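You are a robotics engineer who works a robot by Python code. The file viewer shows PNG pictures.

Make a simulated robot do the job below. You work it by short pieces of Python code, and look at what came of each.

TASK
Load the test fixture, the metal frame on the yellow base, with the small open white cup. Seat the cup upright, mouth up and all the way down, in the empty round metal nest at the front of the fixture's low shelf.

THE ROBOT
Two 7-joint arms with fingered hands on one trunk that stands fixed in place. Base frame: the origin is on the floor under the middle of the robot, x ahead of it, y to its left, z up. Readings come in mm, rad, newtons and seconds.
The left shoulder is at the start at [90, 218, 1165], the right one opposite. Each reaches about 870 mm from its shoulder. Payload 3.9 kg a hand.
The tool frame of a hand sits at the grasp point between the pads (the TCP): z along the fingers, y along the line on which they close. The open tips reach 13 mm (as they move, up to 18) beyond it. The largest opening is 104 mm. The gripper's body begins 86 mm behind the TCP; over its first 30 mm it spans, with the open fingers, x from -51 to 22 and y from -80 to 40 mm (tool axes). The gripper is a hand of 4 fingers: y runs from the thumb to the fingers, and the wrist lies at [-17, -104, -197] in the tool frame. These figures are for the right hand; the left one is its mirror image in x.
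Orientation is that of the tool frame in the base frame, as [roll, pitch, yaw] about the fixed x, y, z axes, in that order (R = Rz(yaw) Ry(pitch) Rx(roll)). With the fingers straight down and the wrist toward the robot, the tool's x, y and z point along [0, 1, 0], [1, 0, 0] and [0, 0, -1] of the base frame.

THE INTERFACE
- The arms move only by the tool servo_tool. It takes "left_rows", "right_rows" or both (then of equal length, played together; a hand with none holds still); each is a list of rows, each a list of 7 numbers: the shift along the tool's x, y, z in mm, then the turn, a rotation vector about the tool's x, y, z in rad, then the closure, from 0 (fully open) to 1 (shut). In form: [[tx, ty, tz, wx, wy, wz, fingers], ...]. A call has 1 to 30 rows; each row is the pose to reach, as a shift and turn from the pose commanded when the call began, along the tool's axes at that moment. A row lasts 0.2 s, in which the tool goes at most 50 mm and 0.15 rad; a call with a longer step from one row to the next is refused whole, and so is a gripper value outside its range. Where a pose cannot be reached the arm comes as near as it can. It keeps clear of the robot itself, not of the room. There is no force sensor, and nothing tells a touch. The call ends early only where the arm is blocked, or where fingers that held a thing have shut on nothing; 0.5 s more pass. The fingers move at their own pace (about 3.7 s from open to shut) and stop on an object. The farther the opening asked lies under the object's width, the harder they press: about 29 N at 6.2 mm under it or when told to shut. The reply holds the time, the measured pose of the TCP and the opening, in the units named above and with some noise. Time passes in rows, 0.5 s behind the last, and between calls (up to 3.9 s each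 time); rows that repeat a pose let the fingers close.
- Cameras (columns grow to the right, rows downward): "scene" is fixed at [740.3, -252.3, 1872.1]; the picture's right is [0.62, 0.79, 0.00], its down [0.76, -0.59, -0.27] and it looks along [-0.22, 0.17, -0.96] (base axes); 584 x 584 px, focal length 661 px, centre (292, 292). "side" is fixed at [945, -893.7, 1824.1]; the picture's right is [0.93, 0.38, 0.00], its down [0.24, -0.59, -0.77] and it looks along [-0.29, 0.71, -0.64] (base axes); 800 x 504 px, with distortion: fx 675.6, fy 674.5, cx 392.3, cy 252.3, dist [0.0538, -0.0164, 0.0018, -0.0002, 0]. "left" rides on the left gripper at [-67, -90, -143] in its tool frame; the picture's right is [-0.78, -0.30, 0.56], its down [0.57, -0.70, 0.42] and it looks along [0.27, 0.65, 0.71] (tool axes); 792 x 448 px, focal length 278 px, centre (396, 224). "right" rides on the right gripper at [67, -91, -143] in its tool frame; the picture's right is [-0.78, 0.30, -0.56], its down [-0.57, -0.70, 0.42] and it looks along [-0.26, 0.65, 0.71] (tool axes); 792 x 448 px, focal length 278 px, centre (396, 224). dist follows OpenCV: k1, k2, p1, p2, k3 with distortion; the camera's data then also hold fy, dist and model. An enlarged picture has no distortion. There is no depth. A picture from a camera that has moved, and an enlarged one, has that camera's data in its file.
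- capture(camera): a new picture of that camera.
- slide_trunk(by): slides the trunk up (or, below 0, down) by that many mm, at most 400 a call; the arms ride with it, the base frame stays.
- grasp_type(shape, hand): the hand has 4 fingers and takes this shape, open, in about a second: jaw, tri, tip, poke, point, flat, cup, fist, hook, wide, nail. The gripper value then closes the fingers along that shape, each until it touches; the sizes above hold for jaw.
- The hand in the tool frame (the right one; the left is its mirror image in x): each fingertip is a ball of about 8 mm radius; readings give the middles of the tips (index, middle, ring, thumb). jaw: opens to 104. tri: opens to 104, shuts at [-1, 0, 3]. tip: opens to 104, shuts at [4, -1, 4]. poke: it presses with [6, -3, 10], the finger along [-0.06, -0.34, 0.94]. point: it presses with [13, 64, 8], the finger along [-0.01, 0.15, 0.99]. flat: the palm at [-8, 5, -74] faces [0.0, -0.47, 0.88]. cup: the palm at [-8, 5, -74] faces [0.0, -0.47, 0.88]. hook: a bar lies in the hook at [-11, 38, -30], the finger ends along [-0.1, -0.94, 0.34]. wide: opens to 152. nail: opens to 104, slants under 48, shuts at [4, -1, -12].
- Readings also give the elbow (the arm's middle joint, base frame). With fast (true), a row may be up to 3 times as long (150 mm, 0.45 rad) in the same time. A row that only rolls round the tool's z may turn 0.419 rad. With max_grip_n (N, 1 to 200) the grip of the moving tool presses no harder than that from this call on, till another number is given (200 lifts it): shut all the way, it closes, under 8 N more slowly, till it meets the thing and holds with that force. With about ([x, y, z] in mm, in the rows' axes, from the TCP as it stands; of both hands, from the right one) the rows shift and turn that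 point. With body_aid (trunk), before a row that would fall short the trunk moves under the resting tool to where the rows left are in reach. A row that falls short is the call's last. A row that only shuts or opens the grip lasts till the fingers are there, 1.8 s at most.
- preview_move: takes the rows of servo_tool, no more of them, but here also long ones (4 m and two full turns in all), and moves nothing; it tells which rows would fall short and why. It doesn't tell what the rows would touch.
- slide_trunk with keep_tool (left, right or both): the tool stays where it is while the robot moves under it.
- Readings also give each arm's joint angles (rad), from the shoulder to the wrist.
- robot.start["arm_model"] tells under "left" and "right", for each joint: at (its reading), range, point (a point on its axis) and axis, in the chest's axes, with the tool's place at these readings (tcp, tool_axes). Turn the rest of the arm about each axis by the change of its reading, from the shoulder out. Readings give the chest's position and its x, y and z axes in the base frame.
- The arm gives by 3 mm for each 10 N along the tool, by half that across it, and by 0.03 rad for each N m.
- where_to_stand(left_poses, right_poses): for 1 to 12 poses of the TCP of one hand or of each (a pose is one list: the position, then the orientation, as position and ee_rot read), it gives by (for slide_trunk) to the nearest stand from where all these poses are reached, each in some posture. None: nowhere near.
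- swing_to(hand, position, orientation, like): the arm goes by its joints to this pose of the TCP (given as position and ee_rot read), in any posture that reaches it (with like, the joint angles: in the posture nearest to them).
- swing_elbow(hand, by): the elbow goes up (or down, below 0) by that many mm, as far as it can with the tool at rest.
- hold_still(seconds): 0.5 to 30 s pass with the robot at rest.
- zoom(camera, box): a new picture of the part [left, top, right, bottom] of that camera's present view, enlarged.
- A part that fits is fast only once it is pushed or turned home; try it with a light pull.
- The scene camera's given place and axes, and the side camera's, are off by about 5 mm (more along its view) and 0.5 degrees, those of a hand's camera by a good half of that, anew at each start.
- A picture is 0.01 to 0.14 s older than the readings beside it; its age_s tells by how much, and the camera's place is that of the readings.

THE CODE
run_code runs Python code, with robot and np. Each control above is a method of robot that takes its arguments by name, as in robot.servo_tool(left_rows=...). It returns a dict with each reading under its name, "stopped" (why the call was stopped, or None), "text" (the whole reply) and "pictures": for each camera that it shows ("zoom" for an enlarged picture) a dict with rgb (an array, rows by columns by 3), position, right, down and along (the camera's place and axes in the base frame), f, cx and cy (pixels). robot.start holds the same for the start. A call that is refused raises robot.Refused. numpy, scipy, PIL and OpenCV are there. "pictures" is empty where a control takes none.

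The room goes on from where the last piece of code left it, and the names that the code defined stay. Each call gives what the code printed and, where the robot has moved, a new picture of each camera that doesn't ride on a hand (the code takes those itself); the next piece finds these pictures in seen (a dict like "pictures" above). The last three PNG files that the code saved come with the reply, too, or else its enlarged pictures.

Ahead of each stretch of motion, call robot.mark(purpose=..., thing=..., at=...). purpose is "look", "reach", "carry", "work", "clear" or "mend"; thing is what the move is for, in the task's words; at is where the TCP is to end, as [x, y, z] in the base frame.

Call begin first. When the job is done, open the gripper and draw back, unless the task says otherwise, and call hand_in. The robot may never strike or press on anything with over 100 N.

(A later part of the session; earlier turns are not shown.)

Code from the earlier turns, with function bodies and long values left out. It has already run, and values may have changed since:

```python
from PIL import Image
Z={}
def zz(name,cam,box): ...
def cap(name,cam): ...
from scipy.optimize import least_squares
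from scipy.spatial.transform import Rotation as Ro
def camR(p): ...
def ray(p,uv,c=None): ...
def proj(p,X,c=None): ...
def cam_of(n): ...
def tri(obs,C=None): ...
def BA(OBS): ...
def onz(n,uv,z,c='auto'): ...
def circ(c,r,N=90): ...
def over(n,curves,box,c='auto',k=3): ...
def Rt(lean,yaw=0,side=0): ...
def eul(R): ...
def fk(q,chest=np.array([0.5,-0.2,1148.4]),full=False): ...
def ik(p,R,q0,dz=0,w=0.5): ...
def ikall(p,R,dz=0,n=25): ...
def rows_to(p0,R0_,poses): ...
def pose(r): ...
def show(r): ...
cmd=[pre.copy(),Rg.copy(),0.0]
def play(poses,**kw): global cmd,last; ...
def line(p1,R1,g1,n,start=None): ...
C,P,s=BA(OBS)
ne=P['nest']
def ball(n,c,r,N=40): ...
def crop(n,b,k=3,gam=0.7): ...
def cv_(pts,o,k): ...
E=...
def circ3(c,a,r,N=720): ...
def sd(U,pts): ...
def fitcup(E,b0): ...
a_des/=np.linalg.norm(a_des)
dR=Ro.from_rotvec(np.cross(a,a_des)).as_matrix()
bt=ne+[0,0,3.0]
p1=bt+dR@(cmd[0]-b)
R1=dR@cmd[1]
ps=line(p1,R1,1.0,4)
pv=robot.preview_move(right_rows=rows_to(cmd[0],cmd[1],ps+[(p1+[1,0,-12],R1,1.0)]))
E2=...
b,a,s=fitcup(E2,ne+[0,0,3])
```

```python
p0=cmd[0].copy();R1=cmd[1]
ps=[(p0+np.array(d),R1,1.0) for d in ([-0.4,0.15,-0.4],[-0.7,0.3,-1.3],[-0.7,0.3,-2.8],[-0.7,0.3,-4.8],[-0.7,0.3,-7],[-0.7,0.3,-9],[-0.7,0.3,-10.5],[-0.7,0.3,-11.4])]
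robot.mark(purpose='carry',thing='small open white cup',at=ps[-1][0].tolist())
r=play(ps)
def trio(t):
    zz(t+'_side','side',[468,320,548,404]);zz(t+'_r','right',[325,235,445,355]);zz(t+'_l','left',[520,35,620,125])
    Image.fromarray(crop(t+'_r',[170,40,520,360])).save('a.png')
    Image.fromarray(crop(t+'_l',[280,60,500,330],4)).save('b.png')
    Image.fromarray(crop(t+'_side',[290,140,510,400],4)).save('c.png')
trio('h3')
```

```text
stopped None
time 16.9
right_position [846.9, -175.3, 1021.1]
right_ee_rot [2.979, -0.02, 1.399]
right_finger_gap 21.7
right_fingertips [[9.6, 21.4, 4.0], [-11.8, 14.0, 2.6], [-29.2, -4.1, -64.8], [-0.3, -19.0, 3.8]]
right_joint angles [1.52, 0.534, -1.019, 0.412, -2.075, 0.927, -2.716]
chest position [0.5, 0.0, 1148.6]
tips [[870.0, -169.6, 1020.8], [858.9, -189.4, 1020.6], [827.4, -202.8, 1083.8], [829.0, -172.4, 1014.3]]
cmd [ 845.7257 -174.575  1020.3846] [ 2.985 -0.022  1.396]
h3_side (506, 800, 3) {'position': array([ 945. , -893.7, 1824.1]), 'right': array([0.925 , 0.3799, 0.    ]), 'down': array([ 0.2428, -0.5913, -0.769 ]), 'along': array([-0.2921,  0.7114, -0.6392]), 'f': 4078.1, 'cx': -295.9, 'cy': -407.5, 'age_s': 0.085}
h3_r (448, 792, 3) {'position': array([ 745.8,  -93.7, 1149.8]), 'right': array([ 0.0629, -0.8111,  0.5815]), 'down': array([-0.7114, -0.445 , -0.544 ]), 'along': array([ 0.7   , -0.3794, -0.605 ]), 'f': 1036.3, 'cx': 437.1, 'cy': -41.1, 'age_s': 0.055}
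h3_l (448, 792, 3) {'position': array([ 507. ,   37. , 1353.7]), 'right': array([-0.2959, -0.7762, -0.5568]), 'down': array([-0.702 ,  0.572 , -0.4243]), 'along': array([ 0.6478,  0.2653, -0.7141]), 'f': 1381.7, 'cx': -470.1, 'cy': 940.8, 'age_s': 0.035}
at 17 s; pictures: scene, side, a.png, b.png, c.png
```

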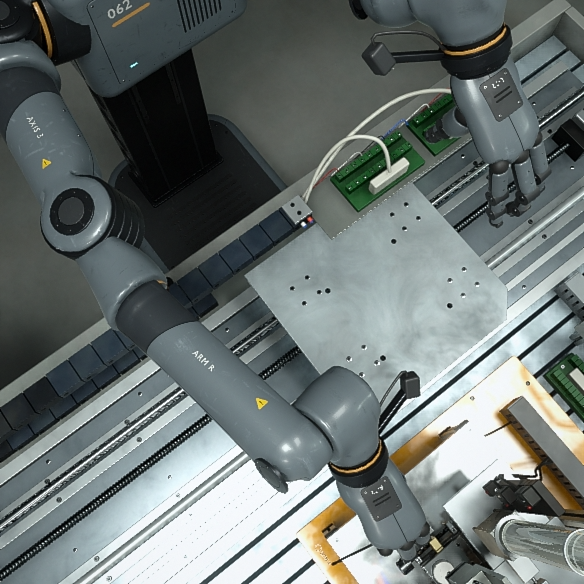

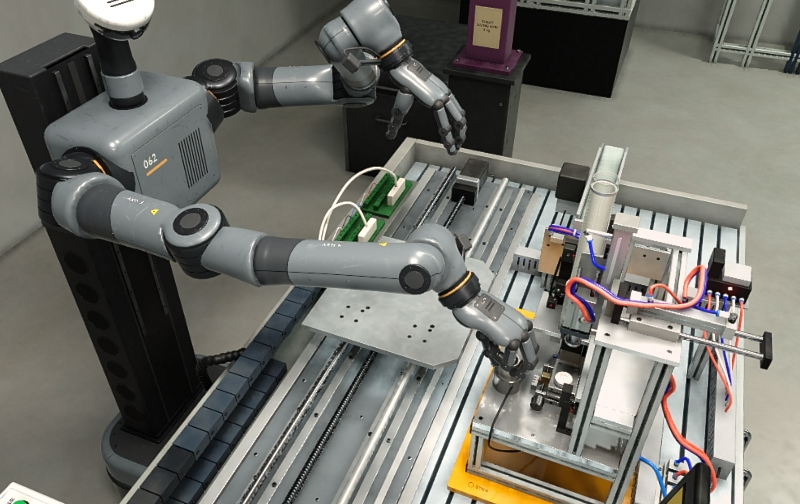

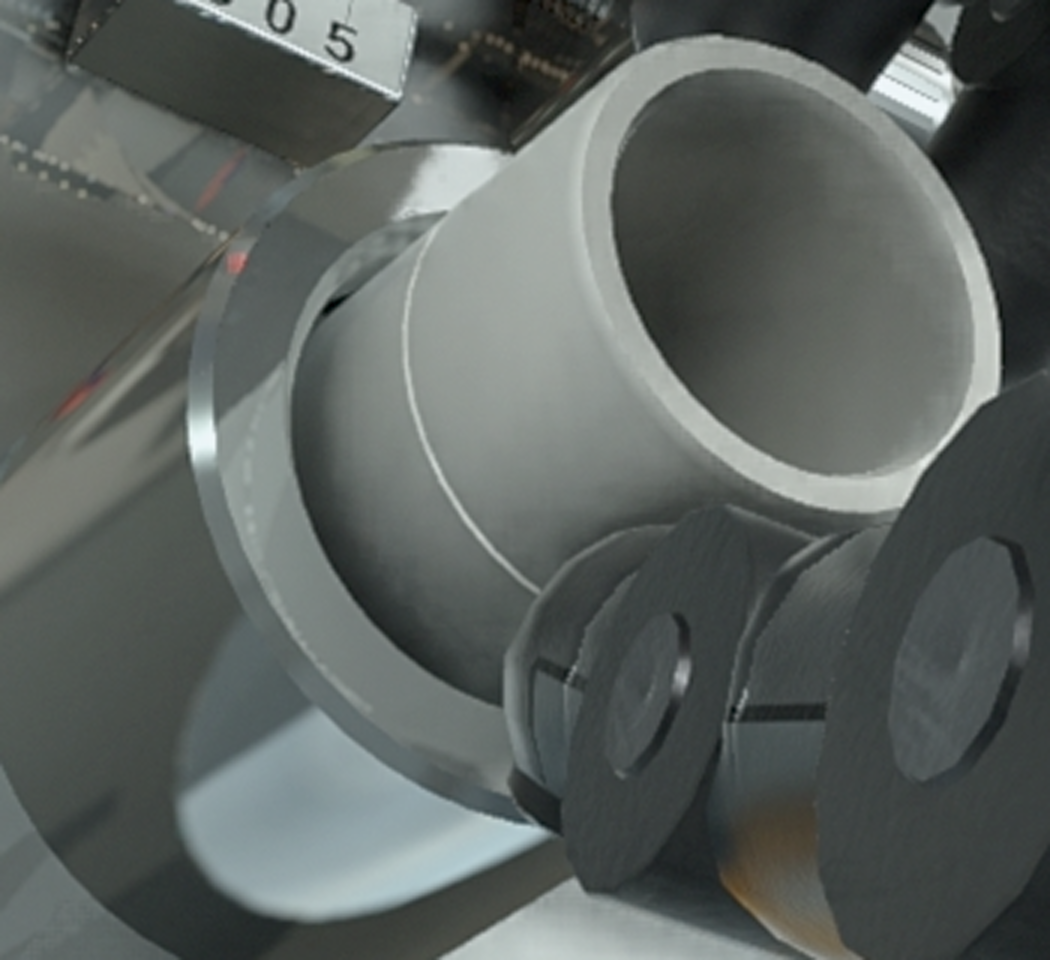

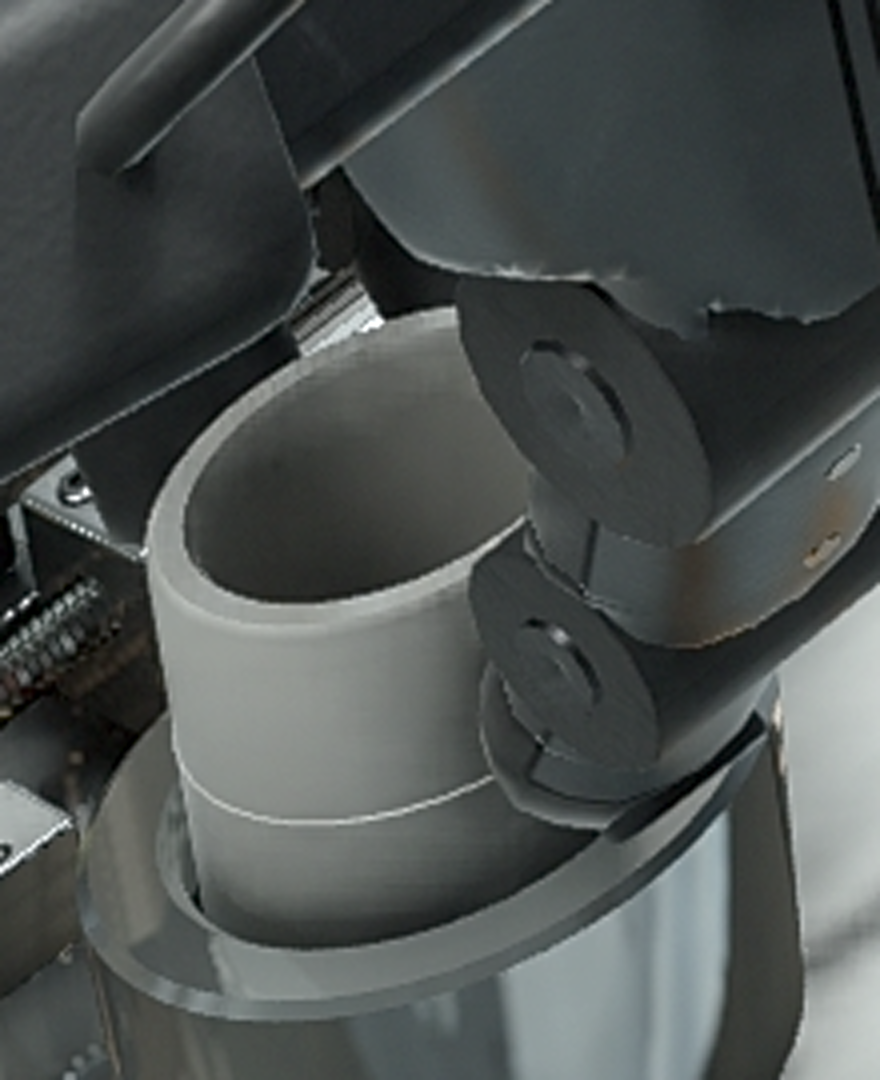

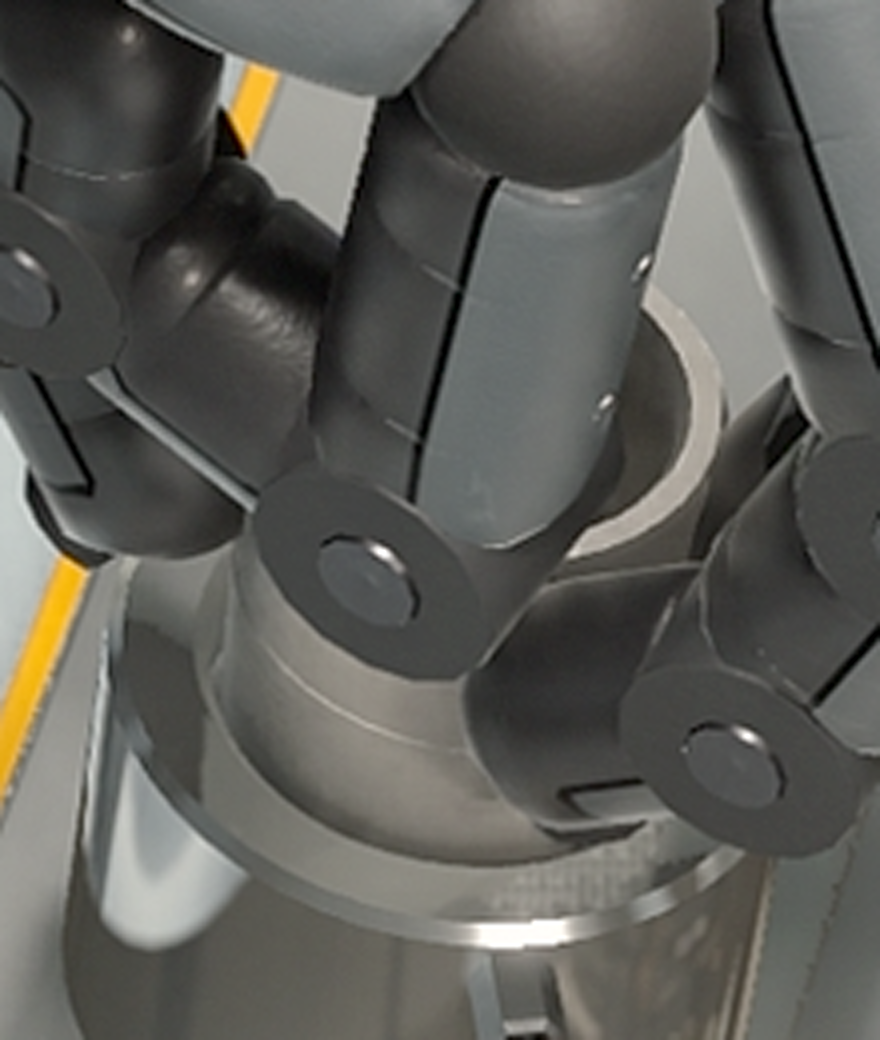

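```python
E3={
'h3_r':dict(rim=E['h1_r']['rim']+[0.6,-0.5],seam=E['h1_r']['seam']+[0.3,-0.4],
 nin=cv_([(435,211),(385,224),(335,262),(298,325),(286,400),(297,485),(330,565),(385,635),(445,682),(495,705)],(170,40),3),
 nout=cv_([(188,420),(203,520),(245,615),(312,703),(385,766),(460,806),(530,825)],(170,40),3)),
'h3_l':dict(
 rim=cv_([(184,532),(200,480),(245,425),(200,572),(240,596),(295,603),(360,594),(430,569),(490,538)],(280,60),4),
 seam=cv_([(192,783),(235,810),(300,824),(370,817),(440,797),(485,779)],(280,60),4),
 nin=cv_([(159,845),(176,900),(238,940),(328,947),(428,931),(528,888),(595,843)],(280,60),4),
 nout=E['h1_l']['nout'][:-1]-[0.4,0]),
'h3_side':dict(
 rim=cv_([(645,318),(675,357),(690,410),(678,460),(640,502),(590,527)],(290,140),4),
 seam=cv_([(268,655),(315,697),(365,724),(420,743)],(290,140),4),
 nin=E['h1_side']['nin'][1:-3],nout=E['h1_side']['nout'][:-1]),
}
b,a,s=fitcup(E3,ne+[0,0,-8])
cc=[circ(ne,16.8),circ(ne-[0,0,7],16),circ(ne-[0,0,8],16),circ(ne-[0,0,10],16)]
im=np.vstack([over('nest_side',cc,[310,140,500,270],k=5),over('nest_l',cc,[300,110,490,250],k=5)])
Image.fromarray(im).save('o2.png')
```

```text
bottom [ 845.54 -171.66  992.51] rel nest [-0.64 -0.63 -7.45] tilt deg [ 0.16 -0.09] shape [12.48 17.31 14.9  16.77 34.93] cam [-2.03  1.09  0.3   0.67  0.35 -0.32 -0.31  0.17  0.25] rms 0.81
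sd [0.245 0.183 0.334 0.006 0.005]
at 17 s; pictures: o2.png
```

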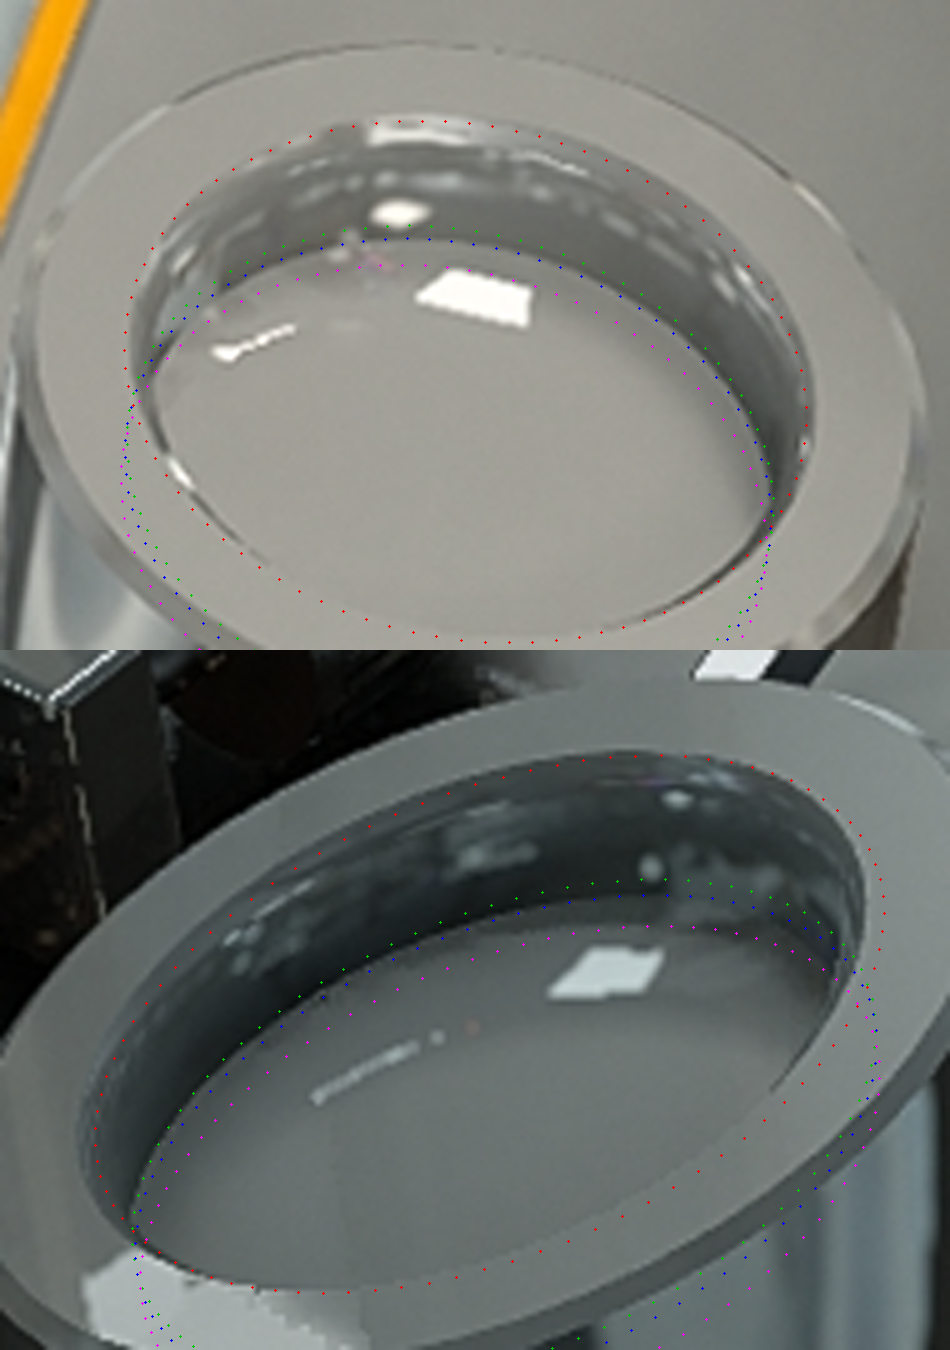

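```python
p0=cmd[0].copy();R1=cmd[1];g=0.52
ps=[(p0,R1,0.70),(p0,R1,g),(p0,R1,g)]
path=[[0,0,3],[0,0,10],[-1,0,20],[-4,0,31],[-13,-1,42],[-30,-4,52],[-55,-8,60],[-85,-14,67],[-115,-20,72],[-140,-25,76],[-157,-28,79],[-165,-30,80]]
ps+=[(p0+np.array(d,float),R1,g) for d in path]
pv=robot.preview_move(right_rows=rows_to(cmd[0],cmd[1],ps));print(pv['text'])
if pv['text'].startswith('every row'):
    robot.mark(purpose='clear',thing='small open white cup',at=ps[-1][0].tolist())
    r=play([(p0,R1,g)])
    if r['right_finger_gap']>40 and r['stopped'] is None:
        r=play(ps[3:])
    zz('f_side','side',[468,320,548,404]);zz('f_scene','scene',[345,465,445,565]);zz('f_l','left',[520,35,620,125])
```

```text
every row is in reach
right fingertips at the last pose, as now bent (base frame): [[703.0, -199.0, 1100.0], [694.0, -218.0, 1100.0], [661.0, -233.0, 1163.0], [663.0, -201.0, 1095.0]]
stopped None
time 18.5
right_position [847.2, -175.8, 1020.7]
right_ee_rot [2.981, -0.02, 1.397]
right_finger_gap 49.5
right_fingertips [[9.4, 33.3, 3.6], [-10.9, 31.9, 3.7], [-30.2, -7.0, -53.6], [-0.1, -33.9, 4.0]]
right_joint angles [1.52, 0.532, -1.019, 0.41, -2.075, 0.925, -2.717]
chest position [0.6, -0.1, 1148.6]
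tips [[881.8, -172.4, 1022.7], [876.9, -192.1, 1021.9], [826.6, -203.9, 1071.9], [814.9, -170.0, 1011.3]]
cmd [ 845.7257 -174.575  1020.3846] [ 2.985 -0.022  1.396]
stopped None
time 21.3
right_position [679.7, -205.5, 1101.1]
right_ee_rot [2.982, -0.025, 1.397]
right_finger_gap 49.6
right_fingertips [[9.4, 33.3, 3.6], [-10.9, 31.9, 3.7], [-30.2, -7.0, -53.6], [-0.1, -33.9, 4.0]]
right_joint angles [1.412, 1.196, -0.983, 1.511, -2.016, 1.276, -2.306]
chest position [-0.2, 0.5, 1147.9]
tips [[714.3, -202.1, 1103.1], [709.4, -221.8, 1102.2], [659.1, -233.8, 1152.1], [647.4, -199.7, 1091.8]]
cmd [ 680.7257 -204.575  1100.3846] [ 2.985 -0.022  1.396]
f_side (506, 800, 3) {'position': array([ 945. , -893.7, 1824.1]), 'right': array([0.925 , 0.3799, 0.    ]), 'down': array([ 0.2428, -0.5913, -0.769 ]), 'along': array([-0.2921,  0.7114, -0.6392]), 'f': 4078.1, 'cx': -295.9, 'cy': -407.5, 'age_s': 0.091}
f_scene (584, 584, 3) {'position': array([ 740.3, -252.3, 1872.1]), 'right': array([0.6177, 0.7864, 0.    ]), 'down': array([ 0.7562, -0.594 , -0.2744]), 'along': array([-0.2158,  0.1695, -0.9616]), 'f': 3860.7, 'cx': -309.5, 'cy': -1010.3, 'age_s': 0.07}
f_l (448, 792, 3) {'position': array([ 506.9,   36.8, 1353.8]), 'right': array([-0.296 , -0.7763, -0.5566]), 'down': array([-0.7021,  0.5719, -0.4242]), 'along': array([ 0.6476,  0.2652, -0.7142]), 'f': 1381.7, 'cx': -470.1, 'cy': 940.8, 'age_s': 0.041}
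at 21 s; pictures: scene, side, f_side.png, f_scene.png, f_l.png
```

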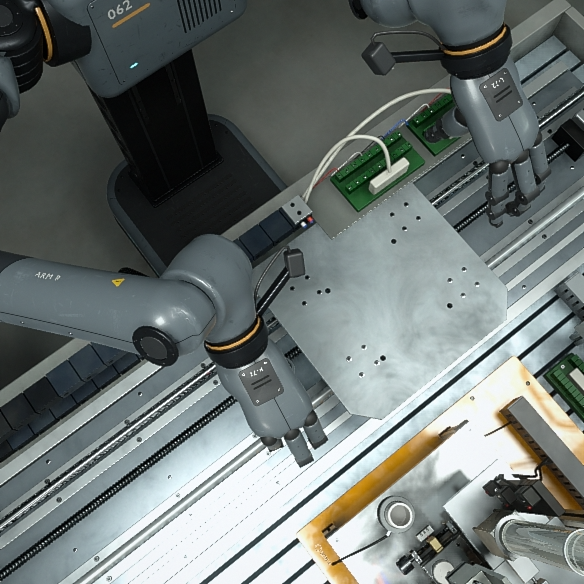

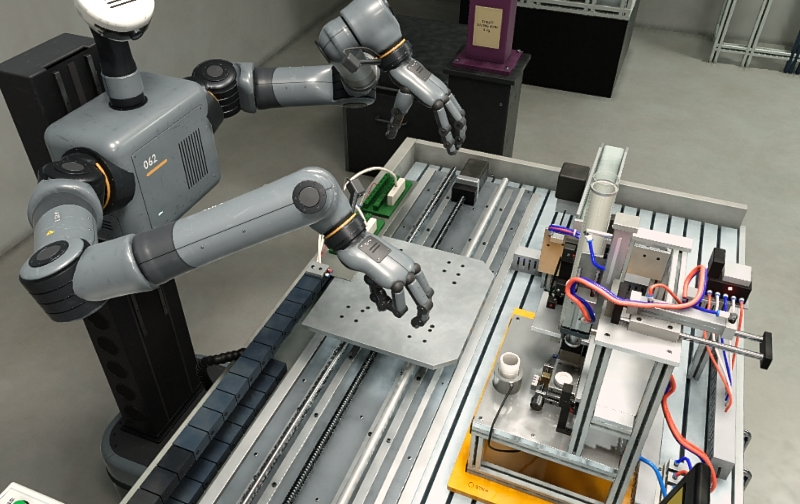

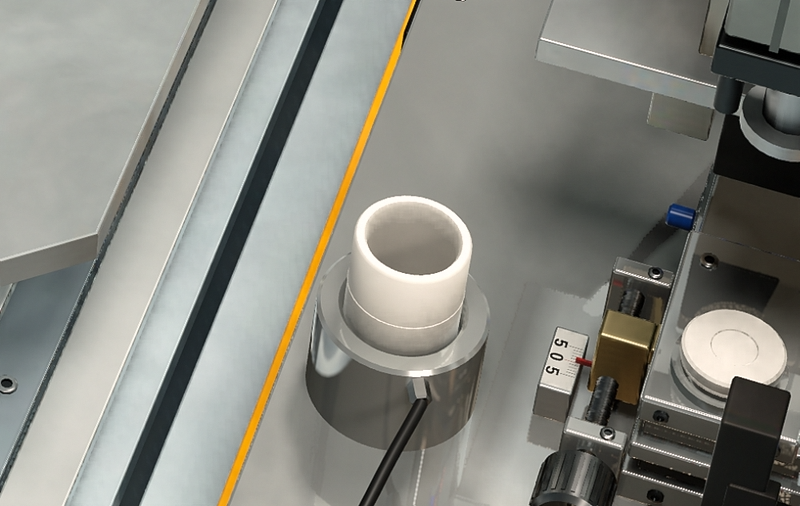

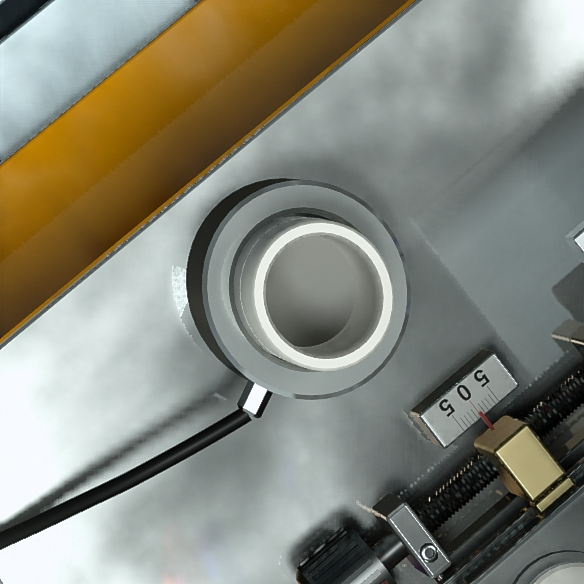

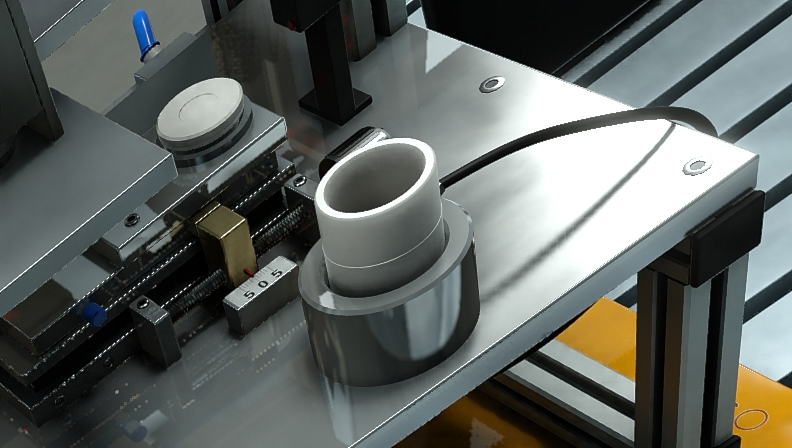

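```python
X,e=tri(dict(f_side=(413.5,238.5),f_scene=(324,296),f_l=(376,178)),C);print((X-ne).round(2),e)
c0=np.array([X[0],X[1],ne[2]-8])
cc=[circ(c0+[0,0,35],12.5),circ(c0+[0,0,17.2],15),circ(ne,16.8)]
Image.fromarray(np.hstack([over('f_side',cc,[310,180,500,390],k=3),over('f_l',cc,[290,120,480,330],k=3)])).save('o1.png')
```

```text
[ 0.05 -0.43 27.21] [0.1, 0.13, 0.06]
at 21 s; pictures: o1.png
```

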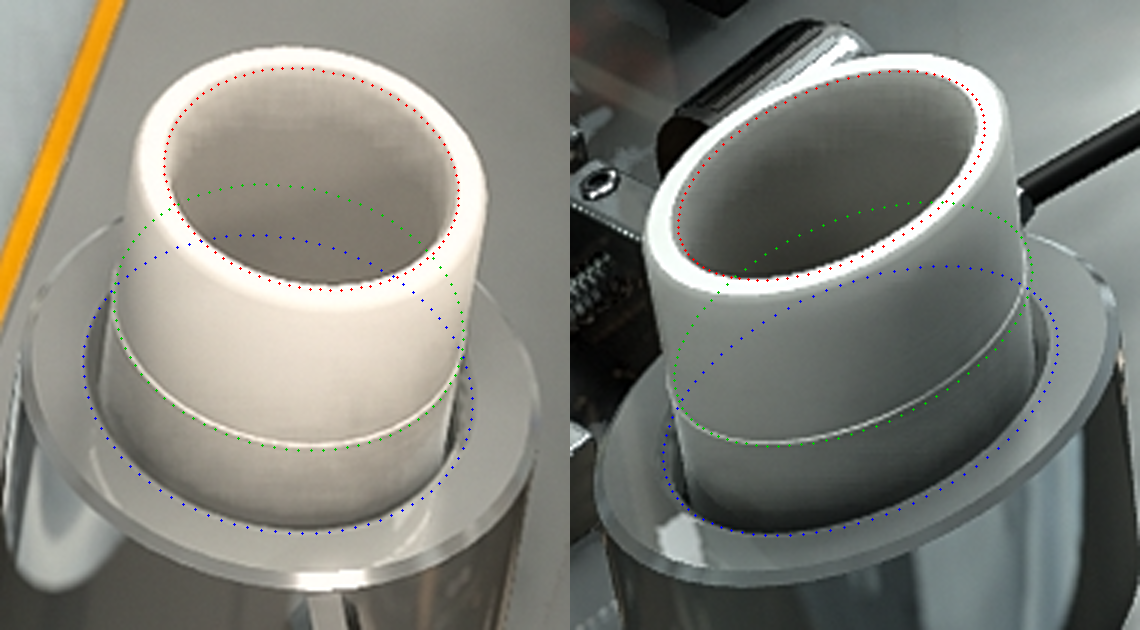

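Request:
hand_in()

```text
Handed in.
```

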